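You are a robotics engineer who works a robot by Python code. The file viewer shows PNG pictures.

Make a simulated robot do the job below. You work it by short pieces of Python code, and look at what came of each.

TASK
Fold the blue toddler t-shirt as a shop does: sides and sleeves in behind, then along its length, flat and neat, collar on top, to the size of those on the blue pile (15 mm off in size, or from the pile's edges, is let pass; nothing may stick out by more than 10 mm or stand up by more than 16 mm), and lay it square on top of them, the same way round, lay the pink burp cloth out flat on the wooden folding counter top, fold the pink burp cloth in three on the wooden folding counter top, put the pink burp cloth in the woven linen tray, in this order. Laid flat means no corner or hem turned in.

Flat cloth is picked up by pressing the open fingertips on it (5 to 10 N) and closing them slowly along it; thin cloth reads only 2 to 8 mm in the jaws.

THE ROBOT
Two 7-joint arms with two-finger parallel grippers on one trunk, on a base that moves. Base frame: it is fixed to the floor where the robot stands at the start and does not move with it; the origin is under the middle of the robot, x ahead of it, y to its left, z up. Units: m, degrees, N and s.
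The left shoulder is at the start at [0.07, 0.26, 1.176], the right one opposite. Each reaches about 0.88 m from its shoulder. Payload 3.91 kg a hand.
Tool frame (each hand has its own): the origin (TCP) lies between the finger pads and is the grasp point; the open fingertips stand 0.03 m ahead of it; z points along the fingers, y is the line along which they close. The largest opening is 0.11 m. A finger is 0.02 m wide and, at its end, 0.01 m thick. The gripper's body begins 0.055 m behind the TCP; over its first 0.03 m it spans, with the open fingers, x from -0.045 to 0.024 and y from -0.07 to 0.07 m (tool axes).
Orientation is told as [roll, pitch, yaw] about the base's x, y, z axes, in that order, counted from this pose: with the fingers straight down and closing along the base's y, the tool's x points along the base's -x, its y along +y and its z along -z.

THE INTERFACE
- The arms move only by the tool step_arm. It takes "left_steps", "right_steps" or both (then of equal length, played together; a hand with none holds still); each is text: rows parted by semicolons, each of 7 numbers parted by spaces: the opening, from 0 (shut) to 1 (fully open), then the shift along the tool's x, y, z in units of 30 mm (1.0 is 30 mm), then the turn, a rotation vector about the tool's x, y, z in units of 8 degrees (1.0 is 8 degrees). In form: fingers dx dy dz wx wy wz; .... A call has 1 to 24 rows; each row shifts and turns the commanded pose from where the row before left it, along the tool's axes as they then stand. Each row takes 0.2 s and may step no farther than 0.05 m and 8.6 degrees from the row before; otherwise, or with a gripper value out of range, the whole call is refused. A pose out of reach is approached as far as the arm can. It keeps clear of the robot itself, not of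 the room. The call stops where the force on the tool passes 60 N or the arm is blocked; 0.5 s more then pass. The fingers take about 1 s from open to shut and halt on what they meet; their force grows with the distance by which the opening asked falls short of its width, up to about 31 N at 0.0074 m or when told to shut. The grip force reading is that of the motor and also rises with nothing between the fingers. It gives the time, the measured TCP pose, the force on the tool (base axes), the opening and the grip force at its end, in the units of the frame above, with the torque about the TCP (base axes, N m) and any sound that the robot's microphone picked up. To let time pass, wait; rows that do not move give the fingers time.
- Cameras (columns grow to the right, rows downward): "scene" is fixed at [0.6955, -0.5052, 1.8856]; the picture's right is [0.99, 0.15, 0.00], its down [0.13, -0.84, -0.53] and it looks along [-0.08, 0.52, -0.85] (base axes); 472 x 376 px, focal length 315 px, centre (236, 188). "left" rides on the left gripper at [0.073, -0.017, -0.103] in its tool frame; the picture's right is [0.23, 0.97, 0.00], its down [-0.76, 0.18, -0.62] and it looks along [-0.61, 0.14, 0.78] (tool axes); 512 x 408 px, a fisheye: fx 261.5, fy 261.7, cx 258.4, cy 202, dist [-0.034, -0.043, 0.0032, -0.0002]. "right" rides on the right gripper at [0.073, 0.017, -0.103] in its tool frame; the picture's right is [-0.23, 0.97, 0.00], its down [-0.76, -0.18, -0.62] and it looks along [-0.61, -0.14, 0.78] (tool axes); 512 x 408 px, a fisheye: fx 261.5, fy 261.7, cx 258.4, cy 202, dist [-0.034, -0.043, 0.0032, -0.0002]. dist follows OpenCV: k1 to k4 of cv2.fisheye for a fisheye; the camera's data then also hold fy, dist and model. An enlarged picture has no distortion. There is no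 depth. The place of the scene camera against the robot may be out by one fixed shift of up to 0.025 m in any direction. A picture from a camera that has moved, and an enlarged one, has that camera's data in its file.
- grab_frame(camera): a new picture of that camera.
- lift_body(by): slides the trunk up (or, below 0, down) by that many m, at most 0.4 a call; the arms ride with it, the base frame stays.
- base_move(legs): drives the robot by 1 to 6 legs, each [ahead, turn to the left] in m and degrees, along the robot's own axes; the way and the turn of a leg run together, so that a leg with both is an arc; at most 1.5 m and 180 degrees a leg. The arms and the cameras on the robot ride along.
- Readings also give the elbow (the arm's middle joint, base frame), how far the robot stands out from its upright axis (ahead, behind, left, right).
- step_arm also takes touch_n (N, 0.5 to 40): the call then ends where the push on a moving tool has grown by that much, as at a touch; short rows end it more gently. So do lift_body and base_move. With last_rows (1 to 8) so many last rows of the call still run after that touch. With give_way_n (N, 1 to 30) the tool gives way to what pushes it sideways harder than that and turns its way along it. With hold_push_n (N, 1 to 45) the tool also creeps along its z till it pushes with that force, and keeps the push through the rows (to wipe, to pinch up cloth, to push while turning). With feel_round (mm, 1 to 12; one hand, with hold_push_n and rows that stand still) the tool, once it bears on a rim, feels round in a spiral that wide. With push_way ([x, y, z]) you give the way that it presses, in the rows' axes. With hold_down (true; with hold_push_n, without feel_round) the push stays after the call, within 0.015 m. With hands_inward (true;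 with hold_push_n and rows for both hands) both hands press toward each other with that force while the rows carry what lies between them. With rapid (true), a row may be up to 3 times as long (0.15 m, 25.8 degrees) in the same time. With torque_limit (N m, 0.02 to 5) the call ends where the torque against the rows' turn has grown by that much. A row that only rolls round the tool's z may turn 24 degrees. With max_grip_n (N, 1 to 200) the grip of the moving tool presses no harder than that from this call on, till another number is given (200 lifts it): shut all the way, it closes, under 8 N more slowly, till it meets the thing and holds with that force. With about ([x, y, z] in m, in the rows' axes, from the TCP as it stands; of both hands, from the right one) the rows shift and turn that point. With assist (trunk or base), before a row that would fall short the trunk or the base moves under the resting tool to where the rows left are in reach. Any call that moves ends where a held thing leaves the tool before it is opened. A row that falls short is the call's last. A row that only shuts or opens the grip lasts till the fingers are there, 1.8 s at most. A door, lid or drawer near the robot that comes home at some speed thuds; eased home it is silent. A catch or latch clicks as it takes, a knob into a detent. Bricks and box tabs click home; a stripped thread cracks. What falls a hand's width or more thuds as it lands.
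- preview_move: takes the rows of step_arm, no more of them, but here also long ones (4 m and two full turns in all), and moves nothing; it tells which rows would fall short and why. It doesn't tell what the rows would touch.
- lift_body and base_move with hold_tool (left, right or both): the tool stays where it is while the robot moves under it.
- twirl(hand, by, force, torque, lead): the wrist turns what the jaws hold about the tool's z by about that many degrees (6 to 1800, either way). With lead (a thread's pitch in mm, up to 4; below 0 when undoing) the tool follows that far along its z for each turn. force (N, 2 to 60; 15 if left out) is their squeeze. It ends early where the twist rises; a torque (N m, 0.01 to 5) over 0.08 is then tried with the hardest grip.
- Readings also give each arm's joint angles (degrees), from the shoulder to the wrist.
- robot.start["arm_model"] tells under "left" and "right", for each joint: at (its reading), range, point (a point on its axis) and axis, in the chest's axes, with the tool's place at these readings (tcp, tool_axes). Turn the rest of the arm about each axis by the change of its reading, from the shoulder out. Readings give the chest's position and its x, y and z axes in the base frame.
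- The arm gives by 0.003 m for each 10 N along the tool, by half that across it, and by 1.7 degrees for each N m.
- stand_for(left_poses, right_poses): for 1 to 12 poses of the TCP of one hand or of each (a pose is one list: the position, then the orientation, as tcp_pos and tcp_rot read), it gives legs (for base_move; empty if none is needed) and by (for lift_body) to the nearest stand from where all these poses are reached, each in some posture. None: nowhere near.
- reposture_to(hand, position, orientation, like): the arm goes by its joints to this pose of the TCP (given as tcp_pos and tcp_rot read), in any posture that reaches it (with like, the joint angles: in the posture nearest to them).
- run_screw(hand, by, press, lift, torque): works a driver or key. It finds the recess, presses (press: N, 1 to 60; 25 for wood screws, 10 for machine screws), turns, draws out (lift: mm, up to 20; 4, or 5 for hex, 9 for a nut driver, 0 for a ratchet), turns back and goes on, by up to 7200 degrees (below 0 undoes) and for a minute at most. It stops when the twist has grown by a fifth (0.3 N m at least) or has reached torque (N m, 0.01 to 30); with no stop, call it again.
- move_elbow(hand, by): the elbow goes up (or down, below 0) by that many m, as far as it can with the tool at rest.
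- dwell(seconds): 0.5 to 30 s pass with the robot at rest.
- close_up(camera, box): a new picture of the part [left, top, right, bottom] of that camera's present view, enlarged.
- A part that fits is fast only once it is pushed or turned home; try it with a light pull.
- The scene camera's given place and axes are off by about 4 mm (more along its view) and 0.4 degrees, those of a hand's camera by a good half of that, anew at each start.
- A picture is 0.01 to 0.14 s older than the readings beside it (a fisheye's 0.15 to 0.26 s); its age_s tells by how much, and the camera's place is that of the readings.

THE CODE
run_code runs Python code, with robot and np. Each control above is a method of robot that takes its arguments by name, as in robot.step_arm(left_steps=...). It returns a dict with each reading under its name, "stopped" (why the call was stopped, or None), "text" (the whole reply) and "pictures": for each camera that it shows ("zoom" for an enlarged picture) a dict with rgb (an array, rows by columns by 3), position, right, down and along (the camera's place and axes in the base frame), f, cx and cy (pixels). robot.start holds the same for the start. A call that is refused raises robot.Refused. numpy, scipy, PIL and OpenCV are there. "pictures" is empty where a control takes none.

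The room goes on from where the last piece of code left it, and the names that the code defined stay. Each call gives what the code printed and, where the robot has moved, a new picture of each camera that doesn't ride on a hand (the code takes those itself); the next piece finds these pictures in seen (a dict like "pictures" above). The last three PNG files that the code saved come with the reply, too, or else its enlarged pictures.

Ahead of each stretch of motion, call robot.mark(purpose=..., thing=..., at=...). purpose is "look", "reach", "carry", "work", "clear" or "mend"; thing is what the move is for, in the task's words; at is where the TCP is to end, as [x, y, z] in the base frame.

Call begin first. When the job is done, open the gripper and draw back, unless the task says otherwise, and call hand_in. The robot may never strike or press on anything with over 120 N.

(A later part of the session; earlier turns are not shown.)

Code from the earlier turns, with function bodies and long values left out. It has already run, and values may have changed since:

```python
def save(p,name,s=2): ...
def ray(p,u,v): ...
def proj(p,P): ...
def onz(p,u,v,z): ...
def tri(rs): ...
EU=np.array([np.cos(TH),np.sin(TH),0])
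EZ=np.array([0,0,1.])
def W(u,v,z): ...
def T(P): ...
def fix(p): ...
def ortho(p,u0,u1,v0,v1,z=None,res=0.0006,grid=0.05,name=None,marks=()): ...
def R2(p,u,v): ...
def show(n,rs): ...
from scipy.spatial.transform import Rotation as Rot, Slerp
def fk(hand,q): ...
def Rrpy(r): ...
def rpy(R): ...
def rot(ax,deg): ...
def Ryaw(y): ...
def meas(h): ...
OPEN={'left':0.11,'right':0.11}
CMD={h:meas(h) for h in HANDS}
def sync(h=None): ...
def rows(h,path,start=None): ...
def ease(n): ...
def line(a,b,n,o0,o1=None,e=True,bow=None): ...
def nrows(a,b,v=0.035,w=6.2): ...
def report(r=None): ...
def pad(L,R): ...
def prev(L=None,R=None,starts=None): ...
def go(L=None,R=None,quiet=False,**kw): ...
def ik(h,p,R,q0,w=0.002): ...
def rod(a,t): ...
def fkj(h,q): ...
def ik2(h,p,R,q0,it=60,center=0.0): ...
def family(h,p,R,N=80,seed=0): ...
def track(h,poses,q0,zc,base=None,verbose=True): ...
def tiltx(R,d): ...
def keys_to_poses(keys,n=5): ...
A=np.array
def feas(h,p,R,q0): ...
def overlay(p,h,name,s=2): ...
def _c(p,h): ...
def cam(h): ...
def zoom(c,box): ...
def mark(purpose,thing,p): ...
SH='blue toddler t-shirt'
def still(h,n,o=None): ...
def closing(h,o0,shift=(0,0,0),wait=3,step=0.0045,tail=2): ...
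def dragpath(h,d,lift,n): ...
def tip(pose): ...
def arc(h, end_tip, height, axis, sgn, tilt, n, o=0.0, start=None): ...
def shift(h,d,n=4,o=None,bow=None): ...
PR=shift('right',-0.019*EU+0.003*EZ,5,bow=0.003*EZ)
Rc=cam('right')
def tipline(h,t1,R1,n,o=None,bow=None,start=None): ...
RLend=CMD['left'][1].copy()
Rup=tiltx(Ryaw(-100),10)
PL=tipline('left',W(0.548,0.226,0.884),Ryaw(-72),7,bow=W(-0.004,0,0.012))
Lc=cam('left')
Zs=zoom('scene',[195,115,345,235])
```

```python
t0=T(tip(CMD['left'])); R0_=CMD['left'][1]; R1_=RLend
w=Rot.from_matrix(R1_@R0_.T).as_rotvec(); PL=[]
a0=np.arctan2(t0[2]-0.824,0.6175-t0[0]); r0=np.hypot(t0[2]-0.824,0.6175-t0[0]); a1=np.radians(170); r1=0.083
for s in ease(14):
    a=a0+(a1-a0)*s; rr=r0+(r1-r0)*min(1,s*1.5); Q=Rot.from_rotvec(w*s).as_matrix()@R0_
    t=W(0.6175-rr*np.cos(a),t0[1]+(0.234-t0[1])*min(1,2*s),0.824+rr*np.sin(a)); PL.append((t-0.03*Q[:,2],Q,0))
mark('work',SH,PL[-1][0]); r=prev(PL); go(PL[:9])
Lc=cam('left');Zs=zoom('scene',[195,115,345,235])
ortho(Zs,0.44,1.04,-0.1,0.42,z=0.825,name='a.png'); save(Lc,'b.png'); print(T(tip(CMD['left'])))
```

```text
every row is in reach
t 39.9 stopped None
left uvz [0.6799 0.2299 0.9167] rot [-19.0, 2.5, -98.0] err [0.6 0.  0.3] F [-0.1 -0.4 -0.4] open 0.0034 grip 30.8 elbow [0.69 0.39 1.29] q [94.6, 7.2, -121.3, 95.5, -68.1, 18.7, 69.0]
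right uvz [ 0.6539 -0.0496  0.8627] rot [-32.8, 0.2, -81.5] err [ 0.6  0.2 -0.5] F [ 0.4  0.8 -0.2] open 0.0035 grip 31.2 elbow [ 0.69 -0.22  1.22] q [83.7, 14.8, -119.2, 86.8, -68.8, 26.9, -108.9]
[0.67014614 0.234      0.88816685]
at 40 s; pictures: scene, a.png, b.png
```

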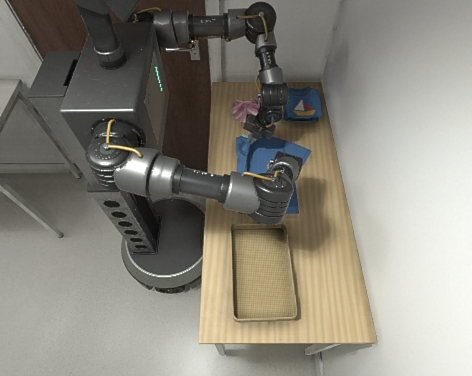

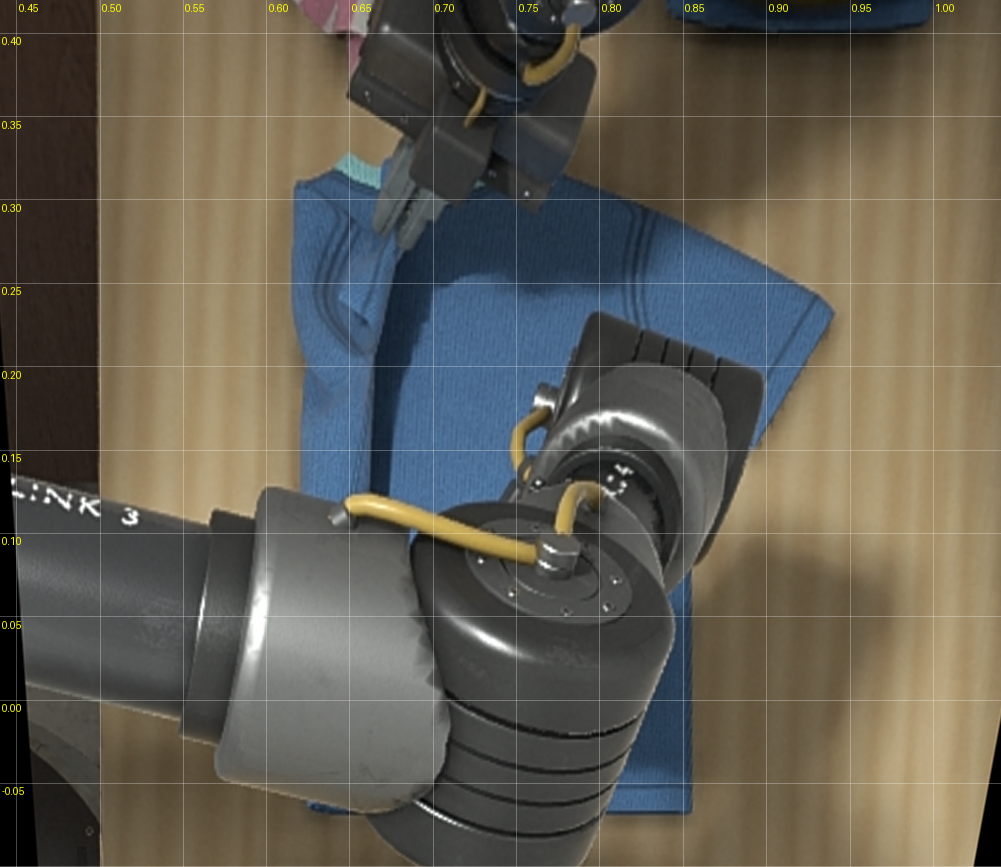

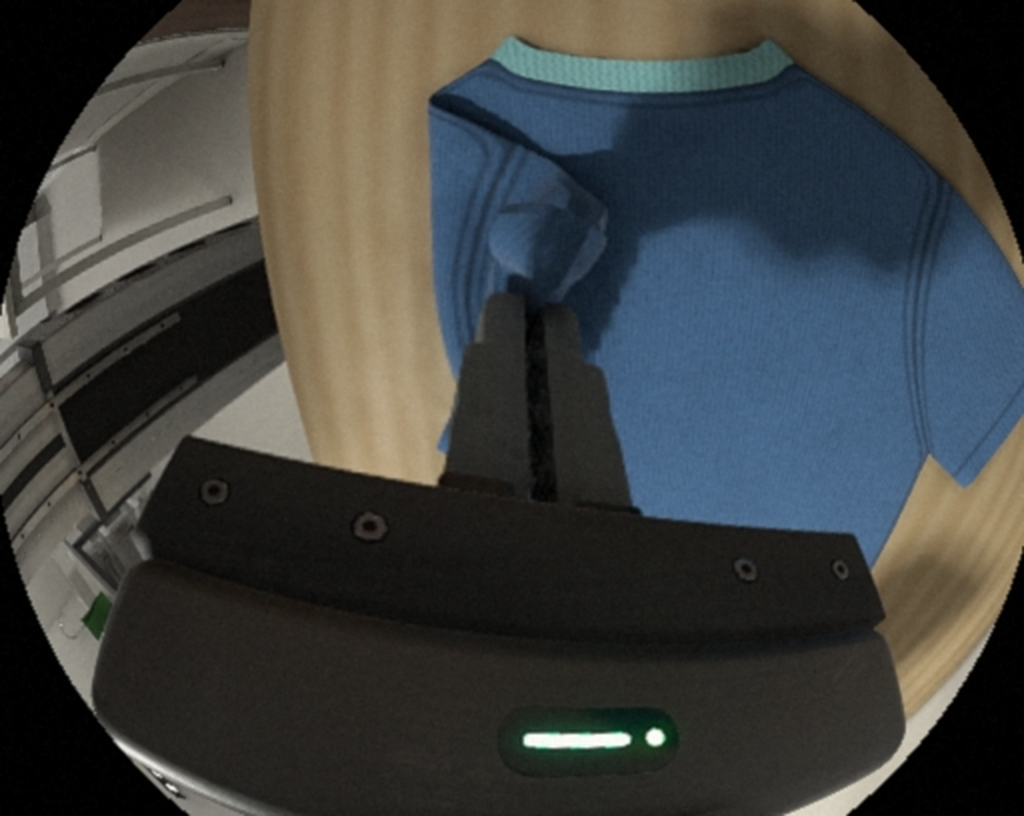

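```python
P2=[(p+W(-0.001,-0.004,0)*(i+1)/5,Q,o) for i,(p,Q,o) in enumerate(PL[9:])]
go(P2)
Lc=cam('left');Zs=zoom('scene',[195,115,345,235])
ortho(Zs,0.44,1.04,-0.1,0.42,z=0.825,name='a.png'); save(Lc,'b.png'); print(T(tip(CMD['left'])))
```

```text
t 41.3 stopped None
left uvz [0.7103 0.2218 0.8647] rot [-28.0, 0.0, -114.2] err [ 0.2 -0.6 -0.2] F [-0.  -0.1 -0.6] open 0.0034 grip 31.1 elbow [0.68 0.3  1.25] q [89.6, -6.6, -134.7, 71.1, -68.2, 32.9, 40.9]
right uvz [ 0.6539 -0.0498  0.8626] rot [-32.8, 0.2, -81.5] err [ 0.5  0.  -0.6] F [0.3 0.8 0.1] open 0.0035 grip 30.9 elbow [ 0.69 -0.22  1.22] q [83.9, 14.9, -119.1, 87.1, -68.9, 26.9, -108.7]
[0.69823904 0.23       0.8384128 ]
at 41 s; pictures: scene, a.png, b.png
```

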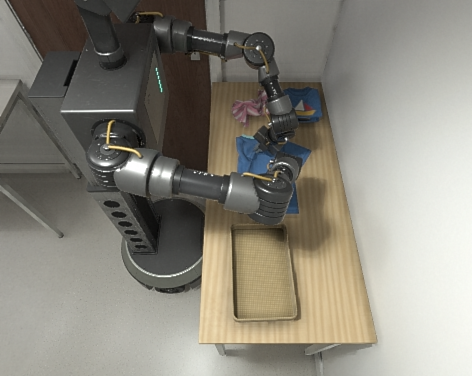

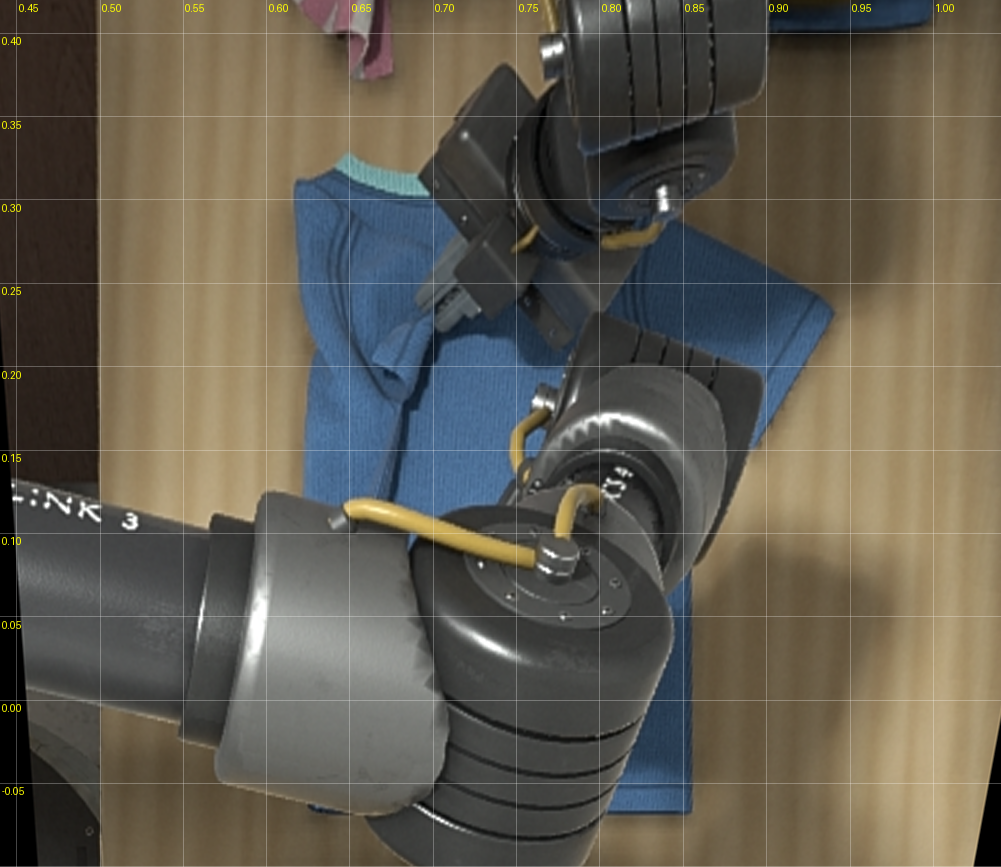

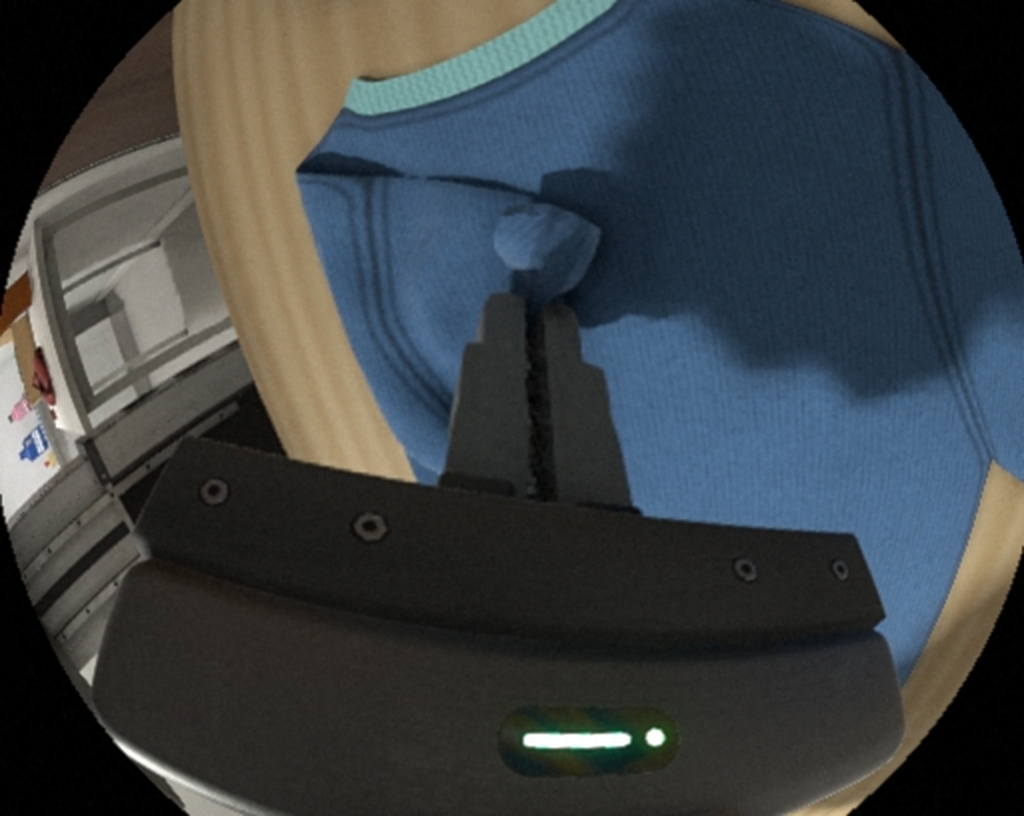

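```python
def release(h,dirv,tilt,o1=0.024,go1=0.012,go2=0.02,n1=4,n2=3):
    p,R=CMD[h]; up=(o1-0.0035)/2*np.sin(np.radians(tilt)); out=[]
    for i in range(1,n1+1): out.append((p+(A(dirv)*go1+EZ*up)*i/n1,R,max(0.013,o1*i/n1) if i>0 else 0))
    q=out[-1][0]
    for i in range(1,n2+1): out.append((q+A(dirv)*go2*i/n2,R,o1))
    return out
dl=W(0.843,-0.538,0)
PL=release('left',dl,28); PR=release('right',EU,33)
# let the fingers begin to open before the hands move on
PL=[(CMD['left'][0]+0.001*EZ,CMD['left'][1],0.013)]*2+PL; PR=[(CMD['right'][0]+0.001*EZ,CMD['right'][1],0.013)]*2+PR
mark('clear',SH,PL[-1][0]); prev(PL,PR); go(PL,PR)
Lc=cam('left');Rc=cam('right');Zs=zoom('scene',[195,115,345,235])
ortho(Zs,0.44,1.04,-0.1,0.42,z=0.825,name='a.png'); save(Lc,'b.png');save(Rc,'c.png')
```

```text
every row is in reach
t 43.5 stopped None
left uvz [0.7384 0.2045 0.8699] rot [-28.0, -0.1, -114.1] err [ 1.3 -0.7  0.2] F [-0.  -0.2 -0.6] open 0.0244 grip 0.0 elbow [0.68 0.27 1.25] q [88.9, -12.3, -139.3, 59.3, -69.4, 40.5, 34.7]
right uvz [ 0.6862 -0.0498  0.868 ] rot [-32.9, -0.2, -81.6] err [ 0.9  0.  -0.7] F [ 0.3  0.5 -0.1] open 0.0237 grip 0.1 elbow [ 0.69 -0.2   1.23] q [85.2, 11.6, -121.5, 78.3, -70.5, 32.0, -114.5]
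at 44 s; pictures: scene, a.png, b.png, c.png
```

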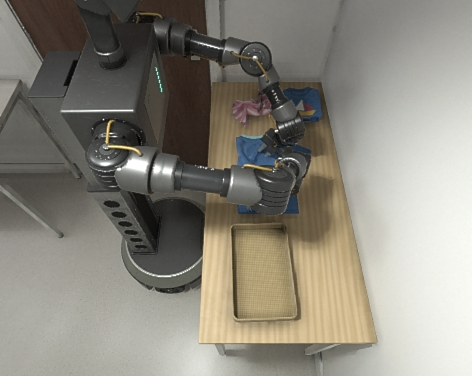

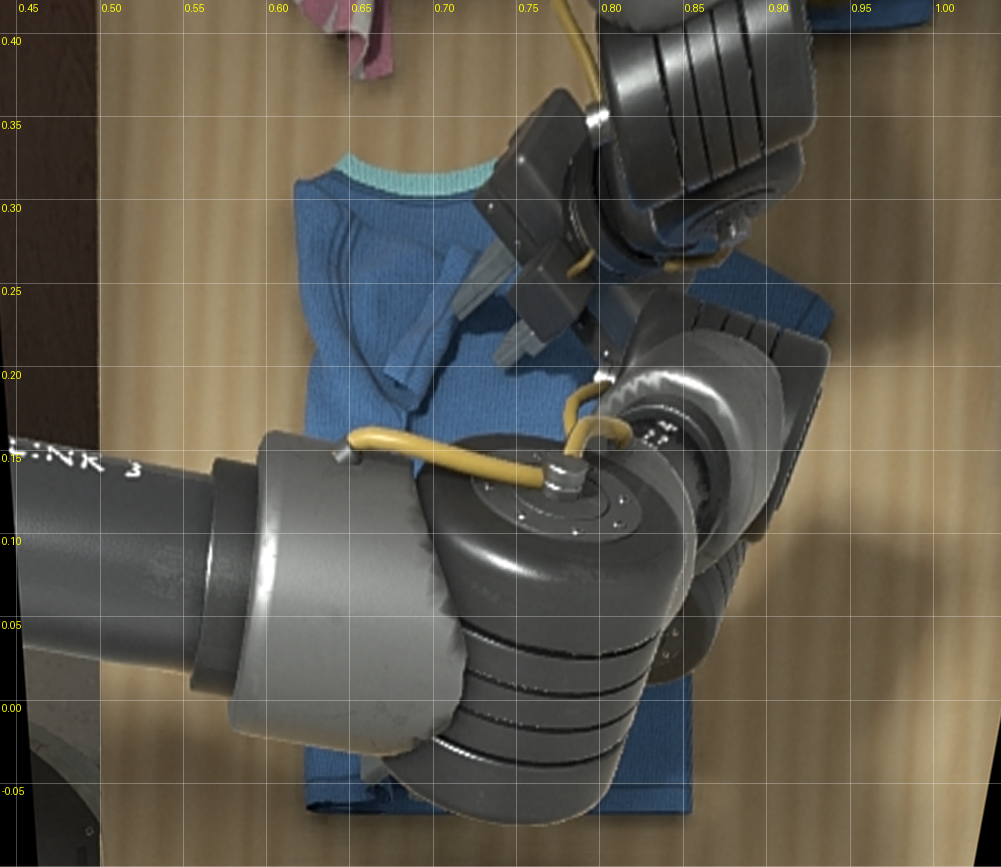

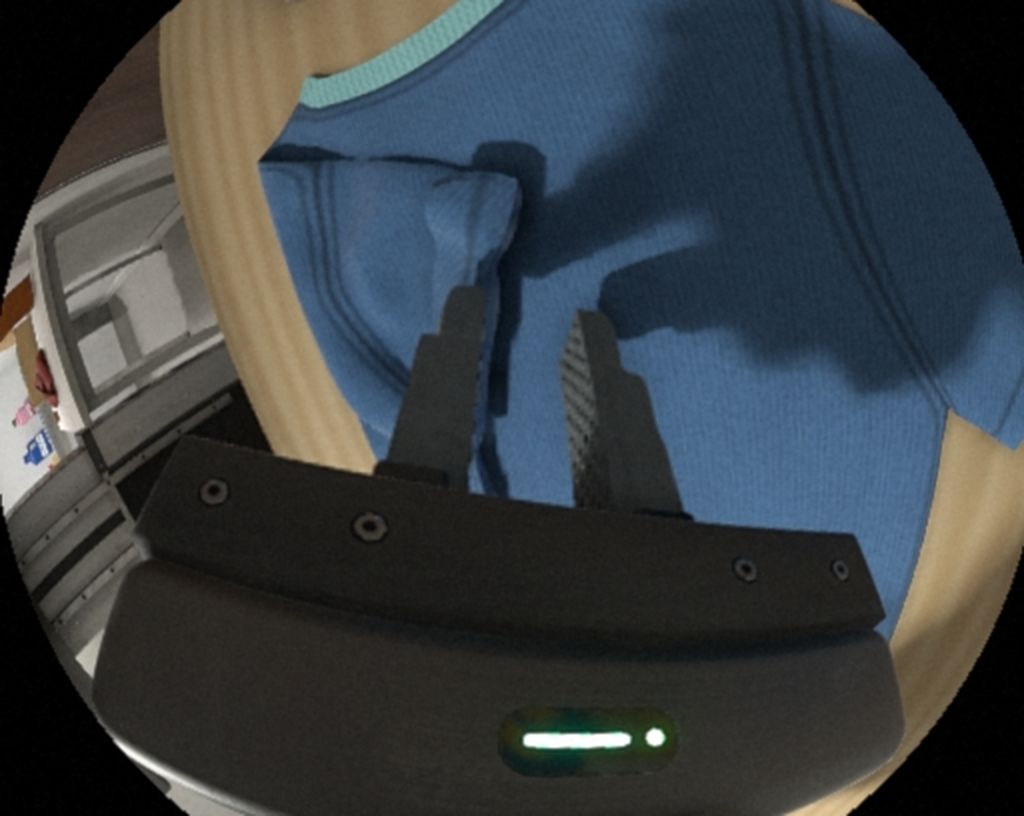

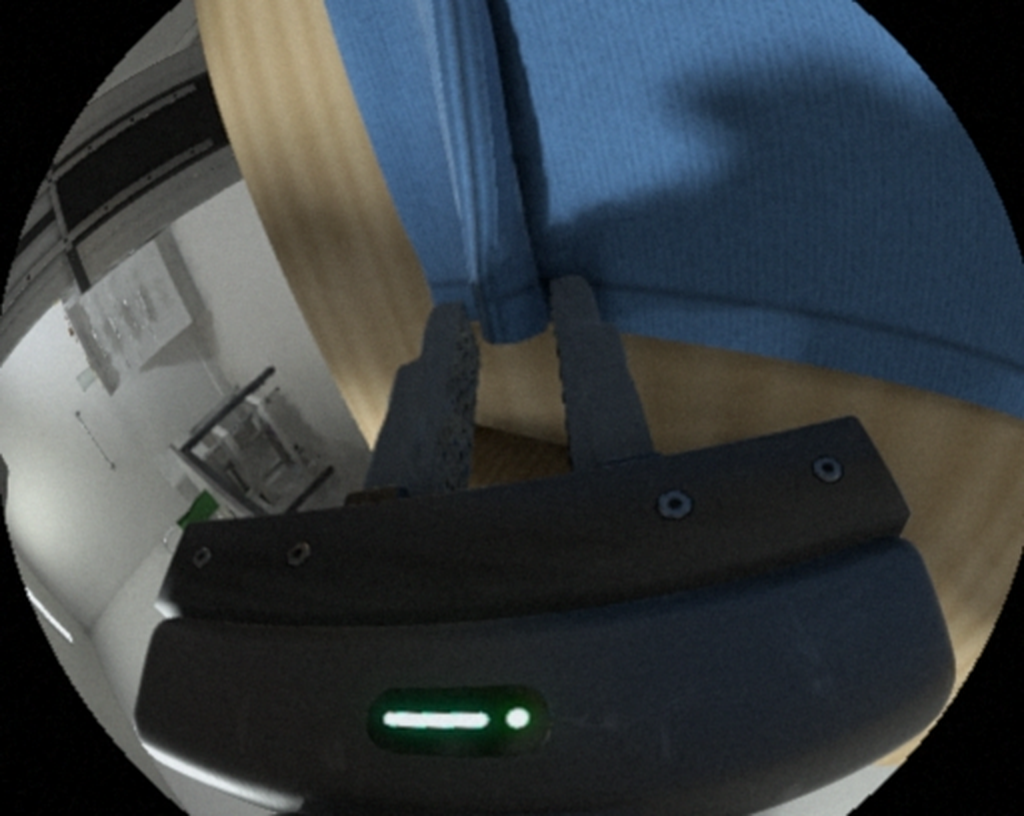

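```python
Za=zoom('scene',[235,135,285,175]); Zb=zoom('right',[190,90,320,220]); Zc=zoom('left',[160,60,320,250])
save(Za,'a.png');save(Zb,'b.png');save(Zc,'c.png')
```

```text
at 44 s; pictures: a.png, b.png, c.png
```

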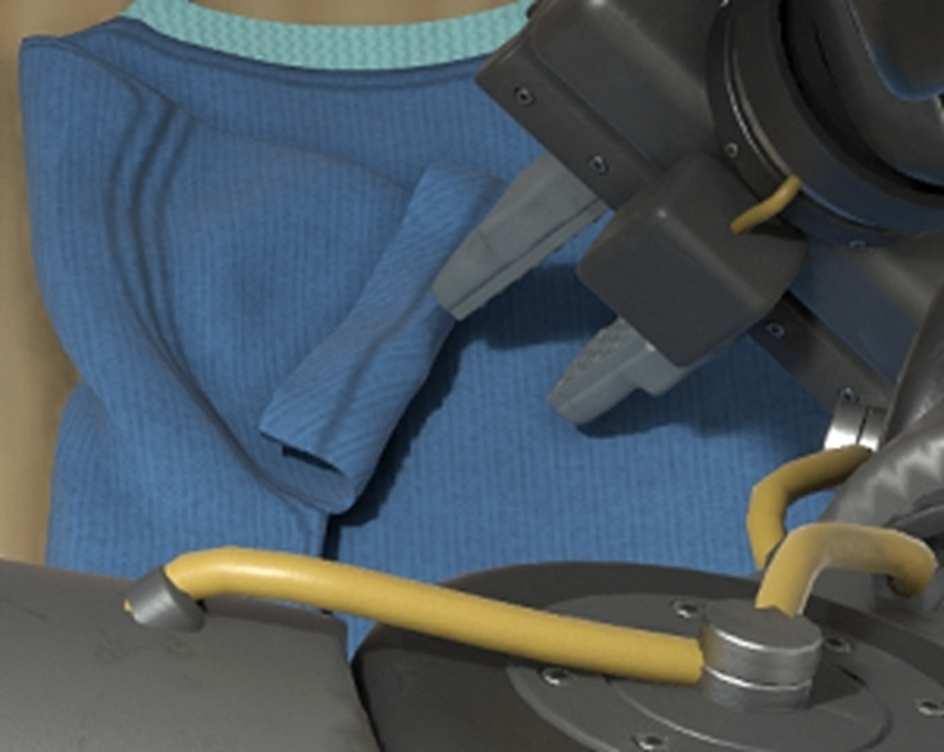

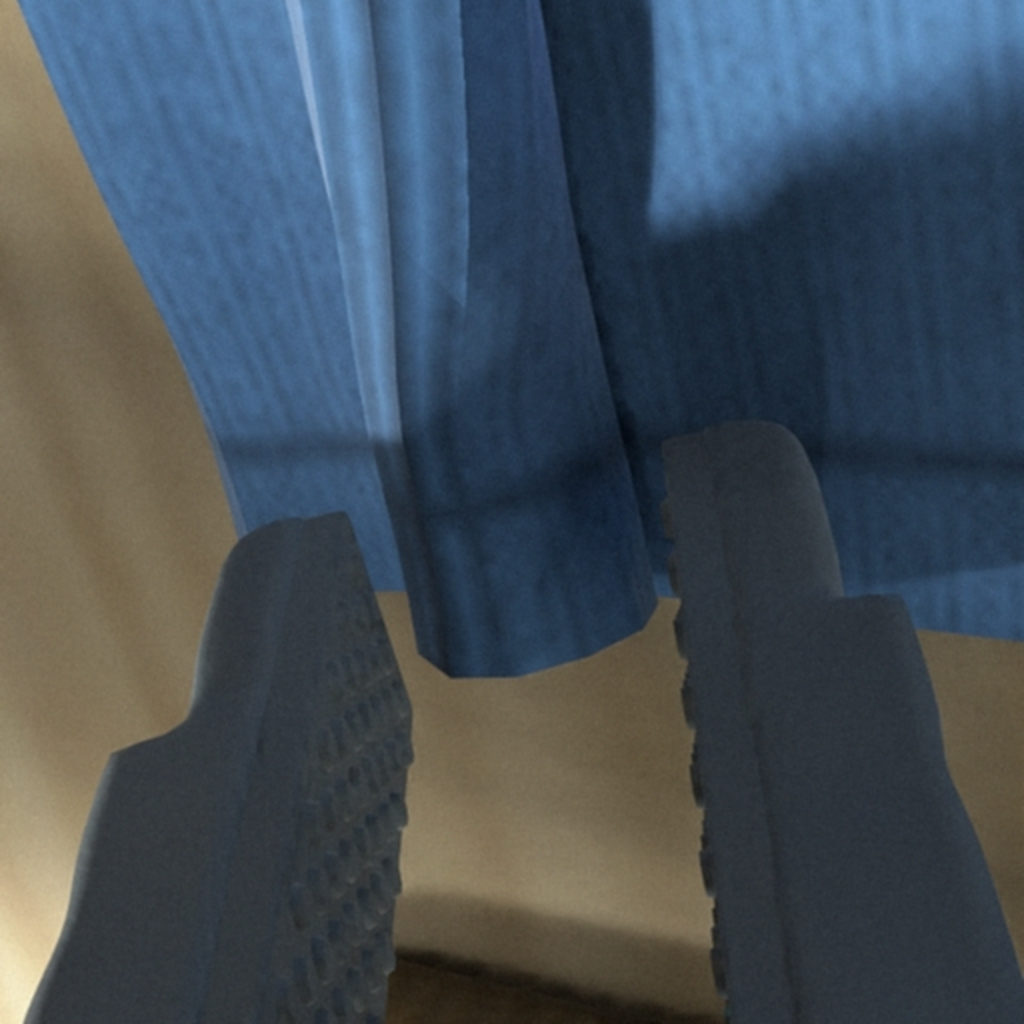

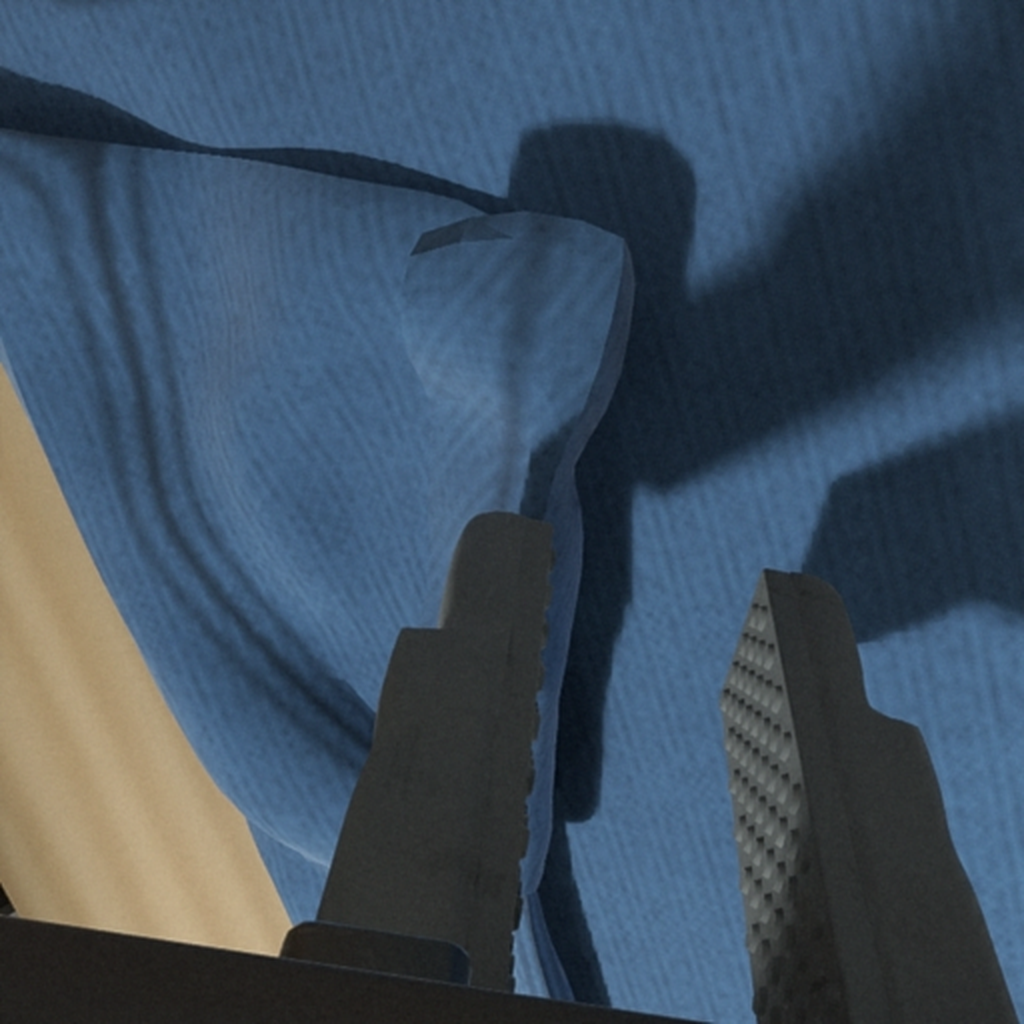

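```python
def spline(poses,ns,opens):
    # poses: list of (p,R); ns rows per piece; smooth through the via poses
    from scipy.interpolate import PchipInterpolator
    ks=np.r_[0,np.cumsum(ns)]; R0=poses[0][1]; rv=[np.zeros(3)]
    P=PchipInterpolator(ks,A([p for p,R in poses])); O=PchipInterpolator(ks,A(opens))
    sl=Slerp(ks,Rot.from_matrix([R for p,R in poses]))
    return [(P(k),sl([k]).as_matrix()[0],float(O(k))) for k in range(1,ks[-1]+1)]
n2=W(0.87,-0.49,0); RLs=Ryaw(-119.5); RRs=Ryaw(-90)
a=W(0.684,0.229,0.859)+n2*0.0225
PL=spline([CMD['left'],(a+0.016*EZ,RLs@rot([1,0,0],6)),(a,RLs),(a+n2*0.062,RLs)],[5,3,8],[0.024,0.045,0.045,0.045])
b=W(0.655+0.02,-0.048,0.859)
PR=spline([CMD['right'],(b+0.010*EZ+0.002*EU,RRs@rot([1,0,0],8)),(b,RRs),(b+EU*0.048,RRs)],[5,3,8],[0.024,0.04,0.04,0.04])
mark('mend',SH,PL[-1][0]); prev(PL,PR); go(PL,PR)
Lc=cam('left');Rc=cam('right');Zs=zoom('scene',[195,115,345,235])
ortho(Zs,0.44,1.04,-0.1,0.42,z=0.825,name='a.png'); save(Lc,'b.png');save(Rc,'c.png')
```

```text
every row is in reach
t 47.2 stopped None
left uvz [0.7578 0.1868 0.8592] rot [0.0, 0.1, -110.8] err [ 0.3 -0.8  0.2] F [ 0.2  0.1 -0.2] open 0.0442 grip 0.1 elbow [0.69 0.37 1.26] q [90.1, 4.0, -125.0, 85.8, -55.2, 2.4, 52.4]
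right uvz [ 0.7232 -0.0479  0.8587] rot [-0.1, 0.1, -81.5] err [ 0.2  0.1 -0.3] F [-0.1  0.1  0.3] open 0.0393 grip 0.4 elbow [ 0.69 -0.25  1.24] q [87.2, 18.5, -119.1, 99.8, -60.7, -7.4, -99.1]
at 47 s; pictures: scene, a.png, b.png, c.png
```

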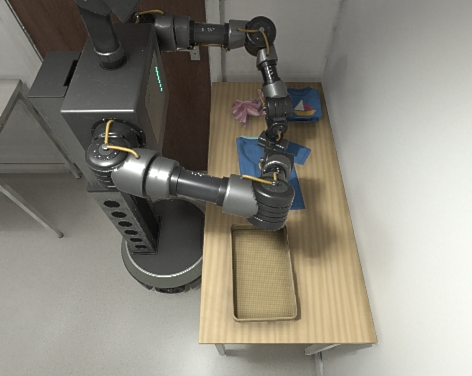

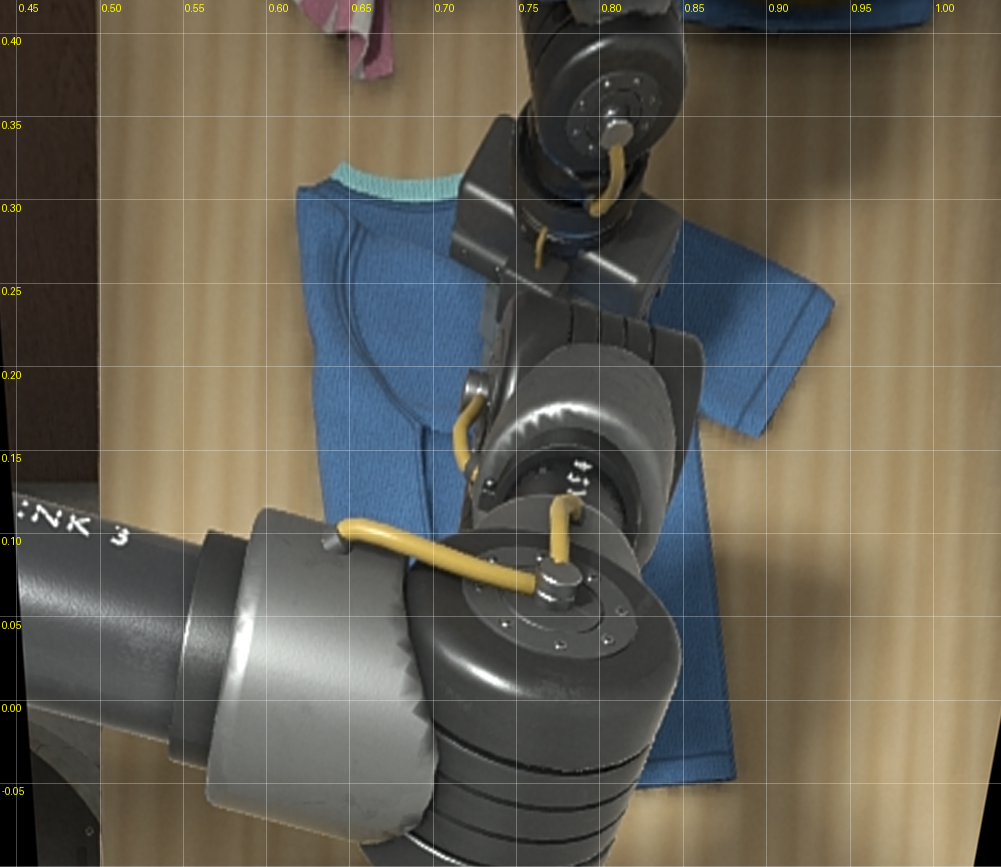

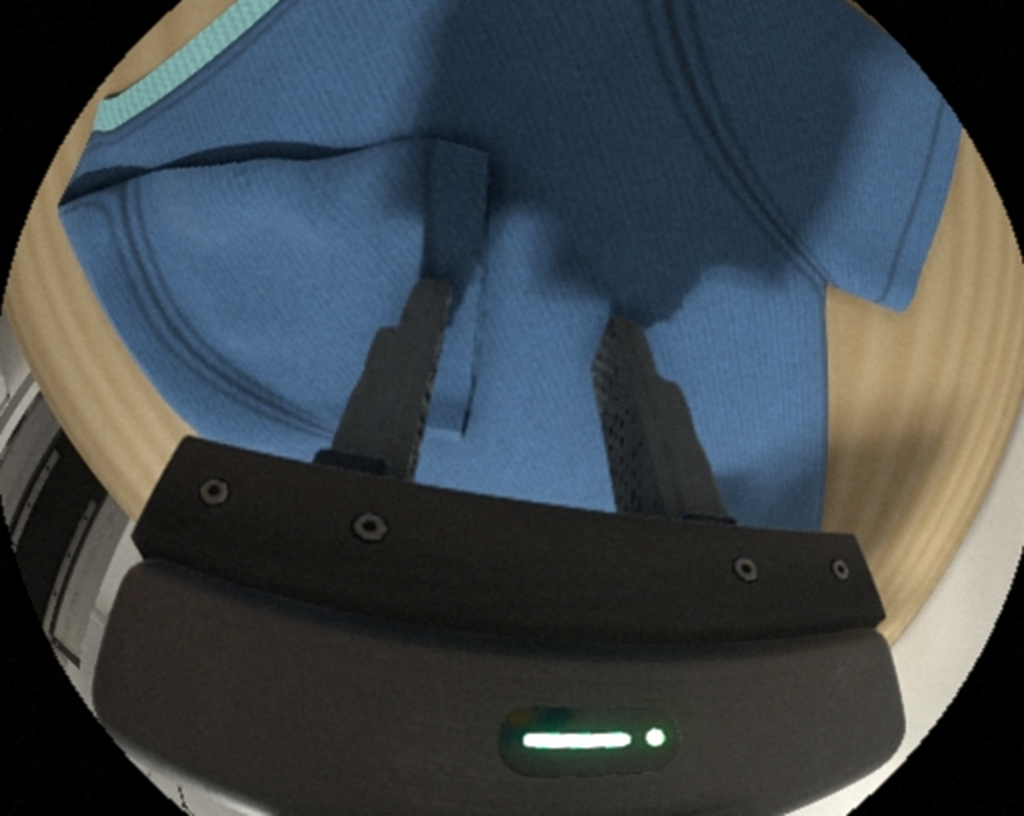

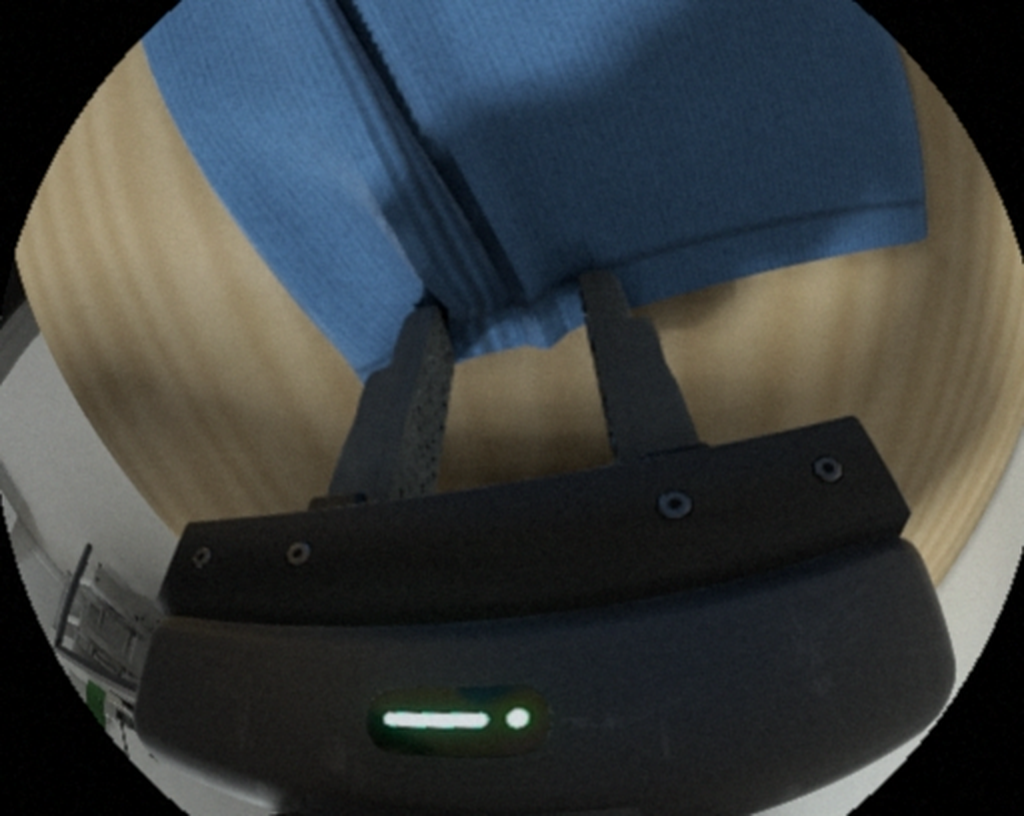

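```python
gl=(W(0.86,0.215,0.97),Ryaw(-118)); gr=(W(0.83,-0.045,0.97),Ryaw(-85))
PL=spline([CMD['left'],(CMD['left'][0]+0.03*EZ+0.002*EU,CMD['left'][1]),gl],[3,5],[0.045,0.045,0.034])
PR=spline([CMD['right'],(CMD['right'][0]+0.03*EZ+0.002*EU,CMD['right'][1]),gr],[3,5],[0.04,0.04,0.034])
mark('reach',SH,PL[-1][0]); prev(PL,PR); go(PL,PR)
Lc=cam('left');Rc=cam('right');Zs=zoom('scene',[195,115,345,235])
ortho(Zs,0.56,1.0,-0.1,0.38,z=0.824,name='a.png'); ortho(Lc,0.56,1.0,0.0,0.38,z=0.823,res=0.0005,grid=0.02,name='b.png');ortho(Rc,0.56,1.0,-0.12,0.15,z=0.823,res=0.0005,grid=0.02,name='c.png');
```

```text
every row is in reach
t 49.8 stopped None
left uvz [0.8603 0.2149 0.9698] rot [0.2, 0.1, -109.7] err [ 0.3 -0.1 -0.2] F [ 0.1 -0.  -0.1] open 0.0342 grip 0.0 elbow [0.69 0.36 1.33] q [100.3, 2.9, -125.4, 68.0, -60.5, 21.9, 38.7]
right uvz [ 0.8303 -0.0443  0.9691] rot [0.3, 0.2, -76.2] err [ 0.3  0.7 -0.9] F [-0.   0.4  0. ] open 0.0335 grip 0.0 elbow [ 0.69 -0.22  1.32] q [98.7, 14.4, -116.8, 81.7, -66.5, 11.6, -116.7]
at 50 s; pictures: scene, a.png, b.png, c.png
```

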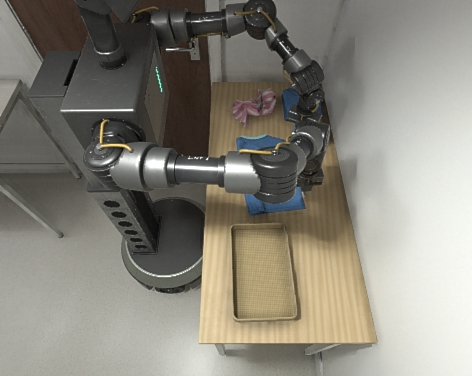

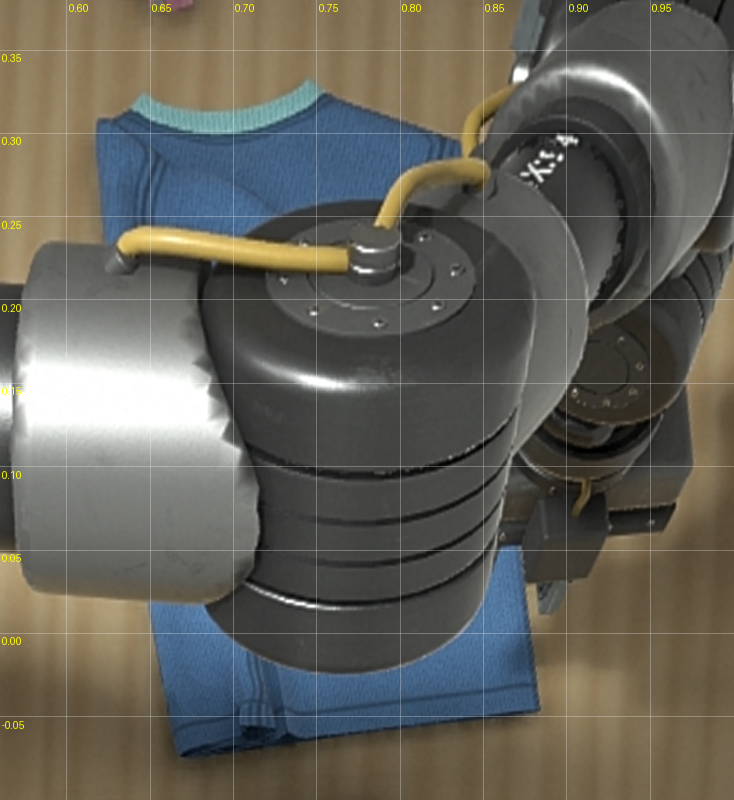

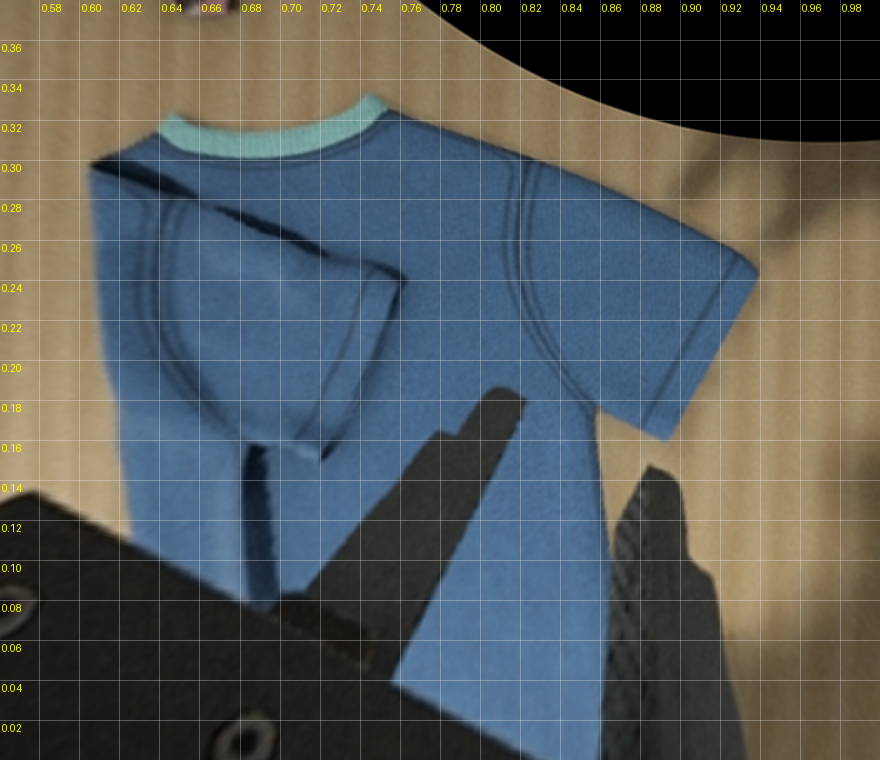

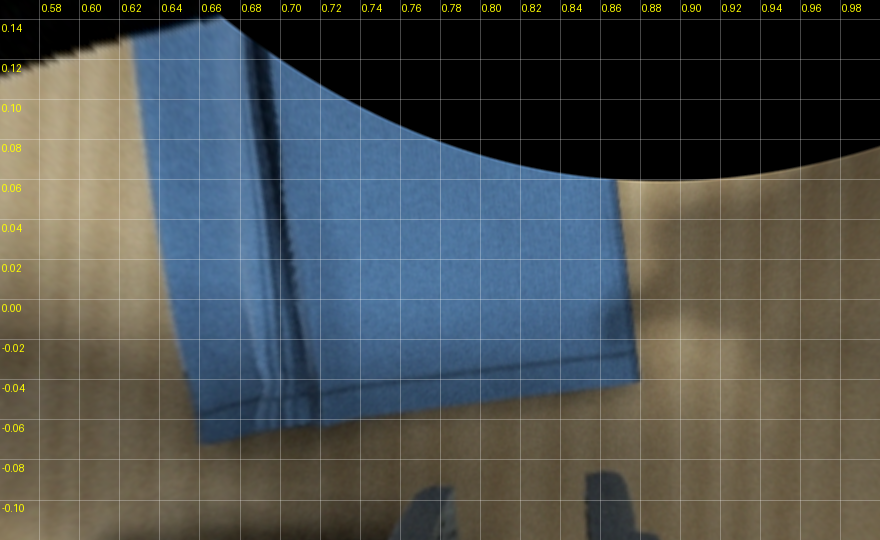

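```python
Za=zoom('scene',[240,188,290,228]); px=proj(Rc,W(0.70,-0.02,0.825)); print(px); Zb=zoom('right',[max(0,px[0]-55),px[1]-55,px[0]+55,px[1]+55])
px=proj(Lc,W(0.69,0.20,0.825)); print(px); Zc=zoom('left',[max(0,px[0]-75),px[1]-75,px[0]+75,px[1]+75])
save(Za,'a.png');save(Zb,'b.png');save(Zc,'c.png')
```

```text
[132.24505325 107.69821954]
[124.57885599 162.07477852]
at 50 s; pictures: a.png, b.png, c.png
```

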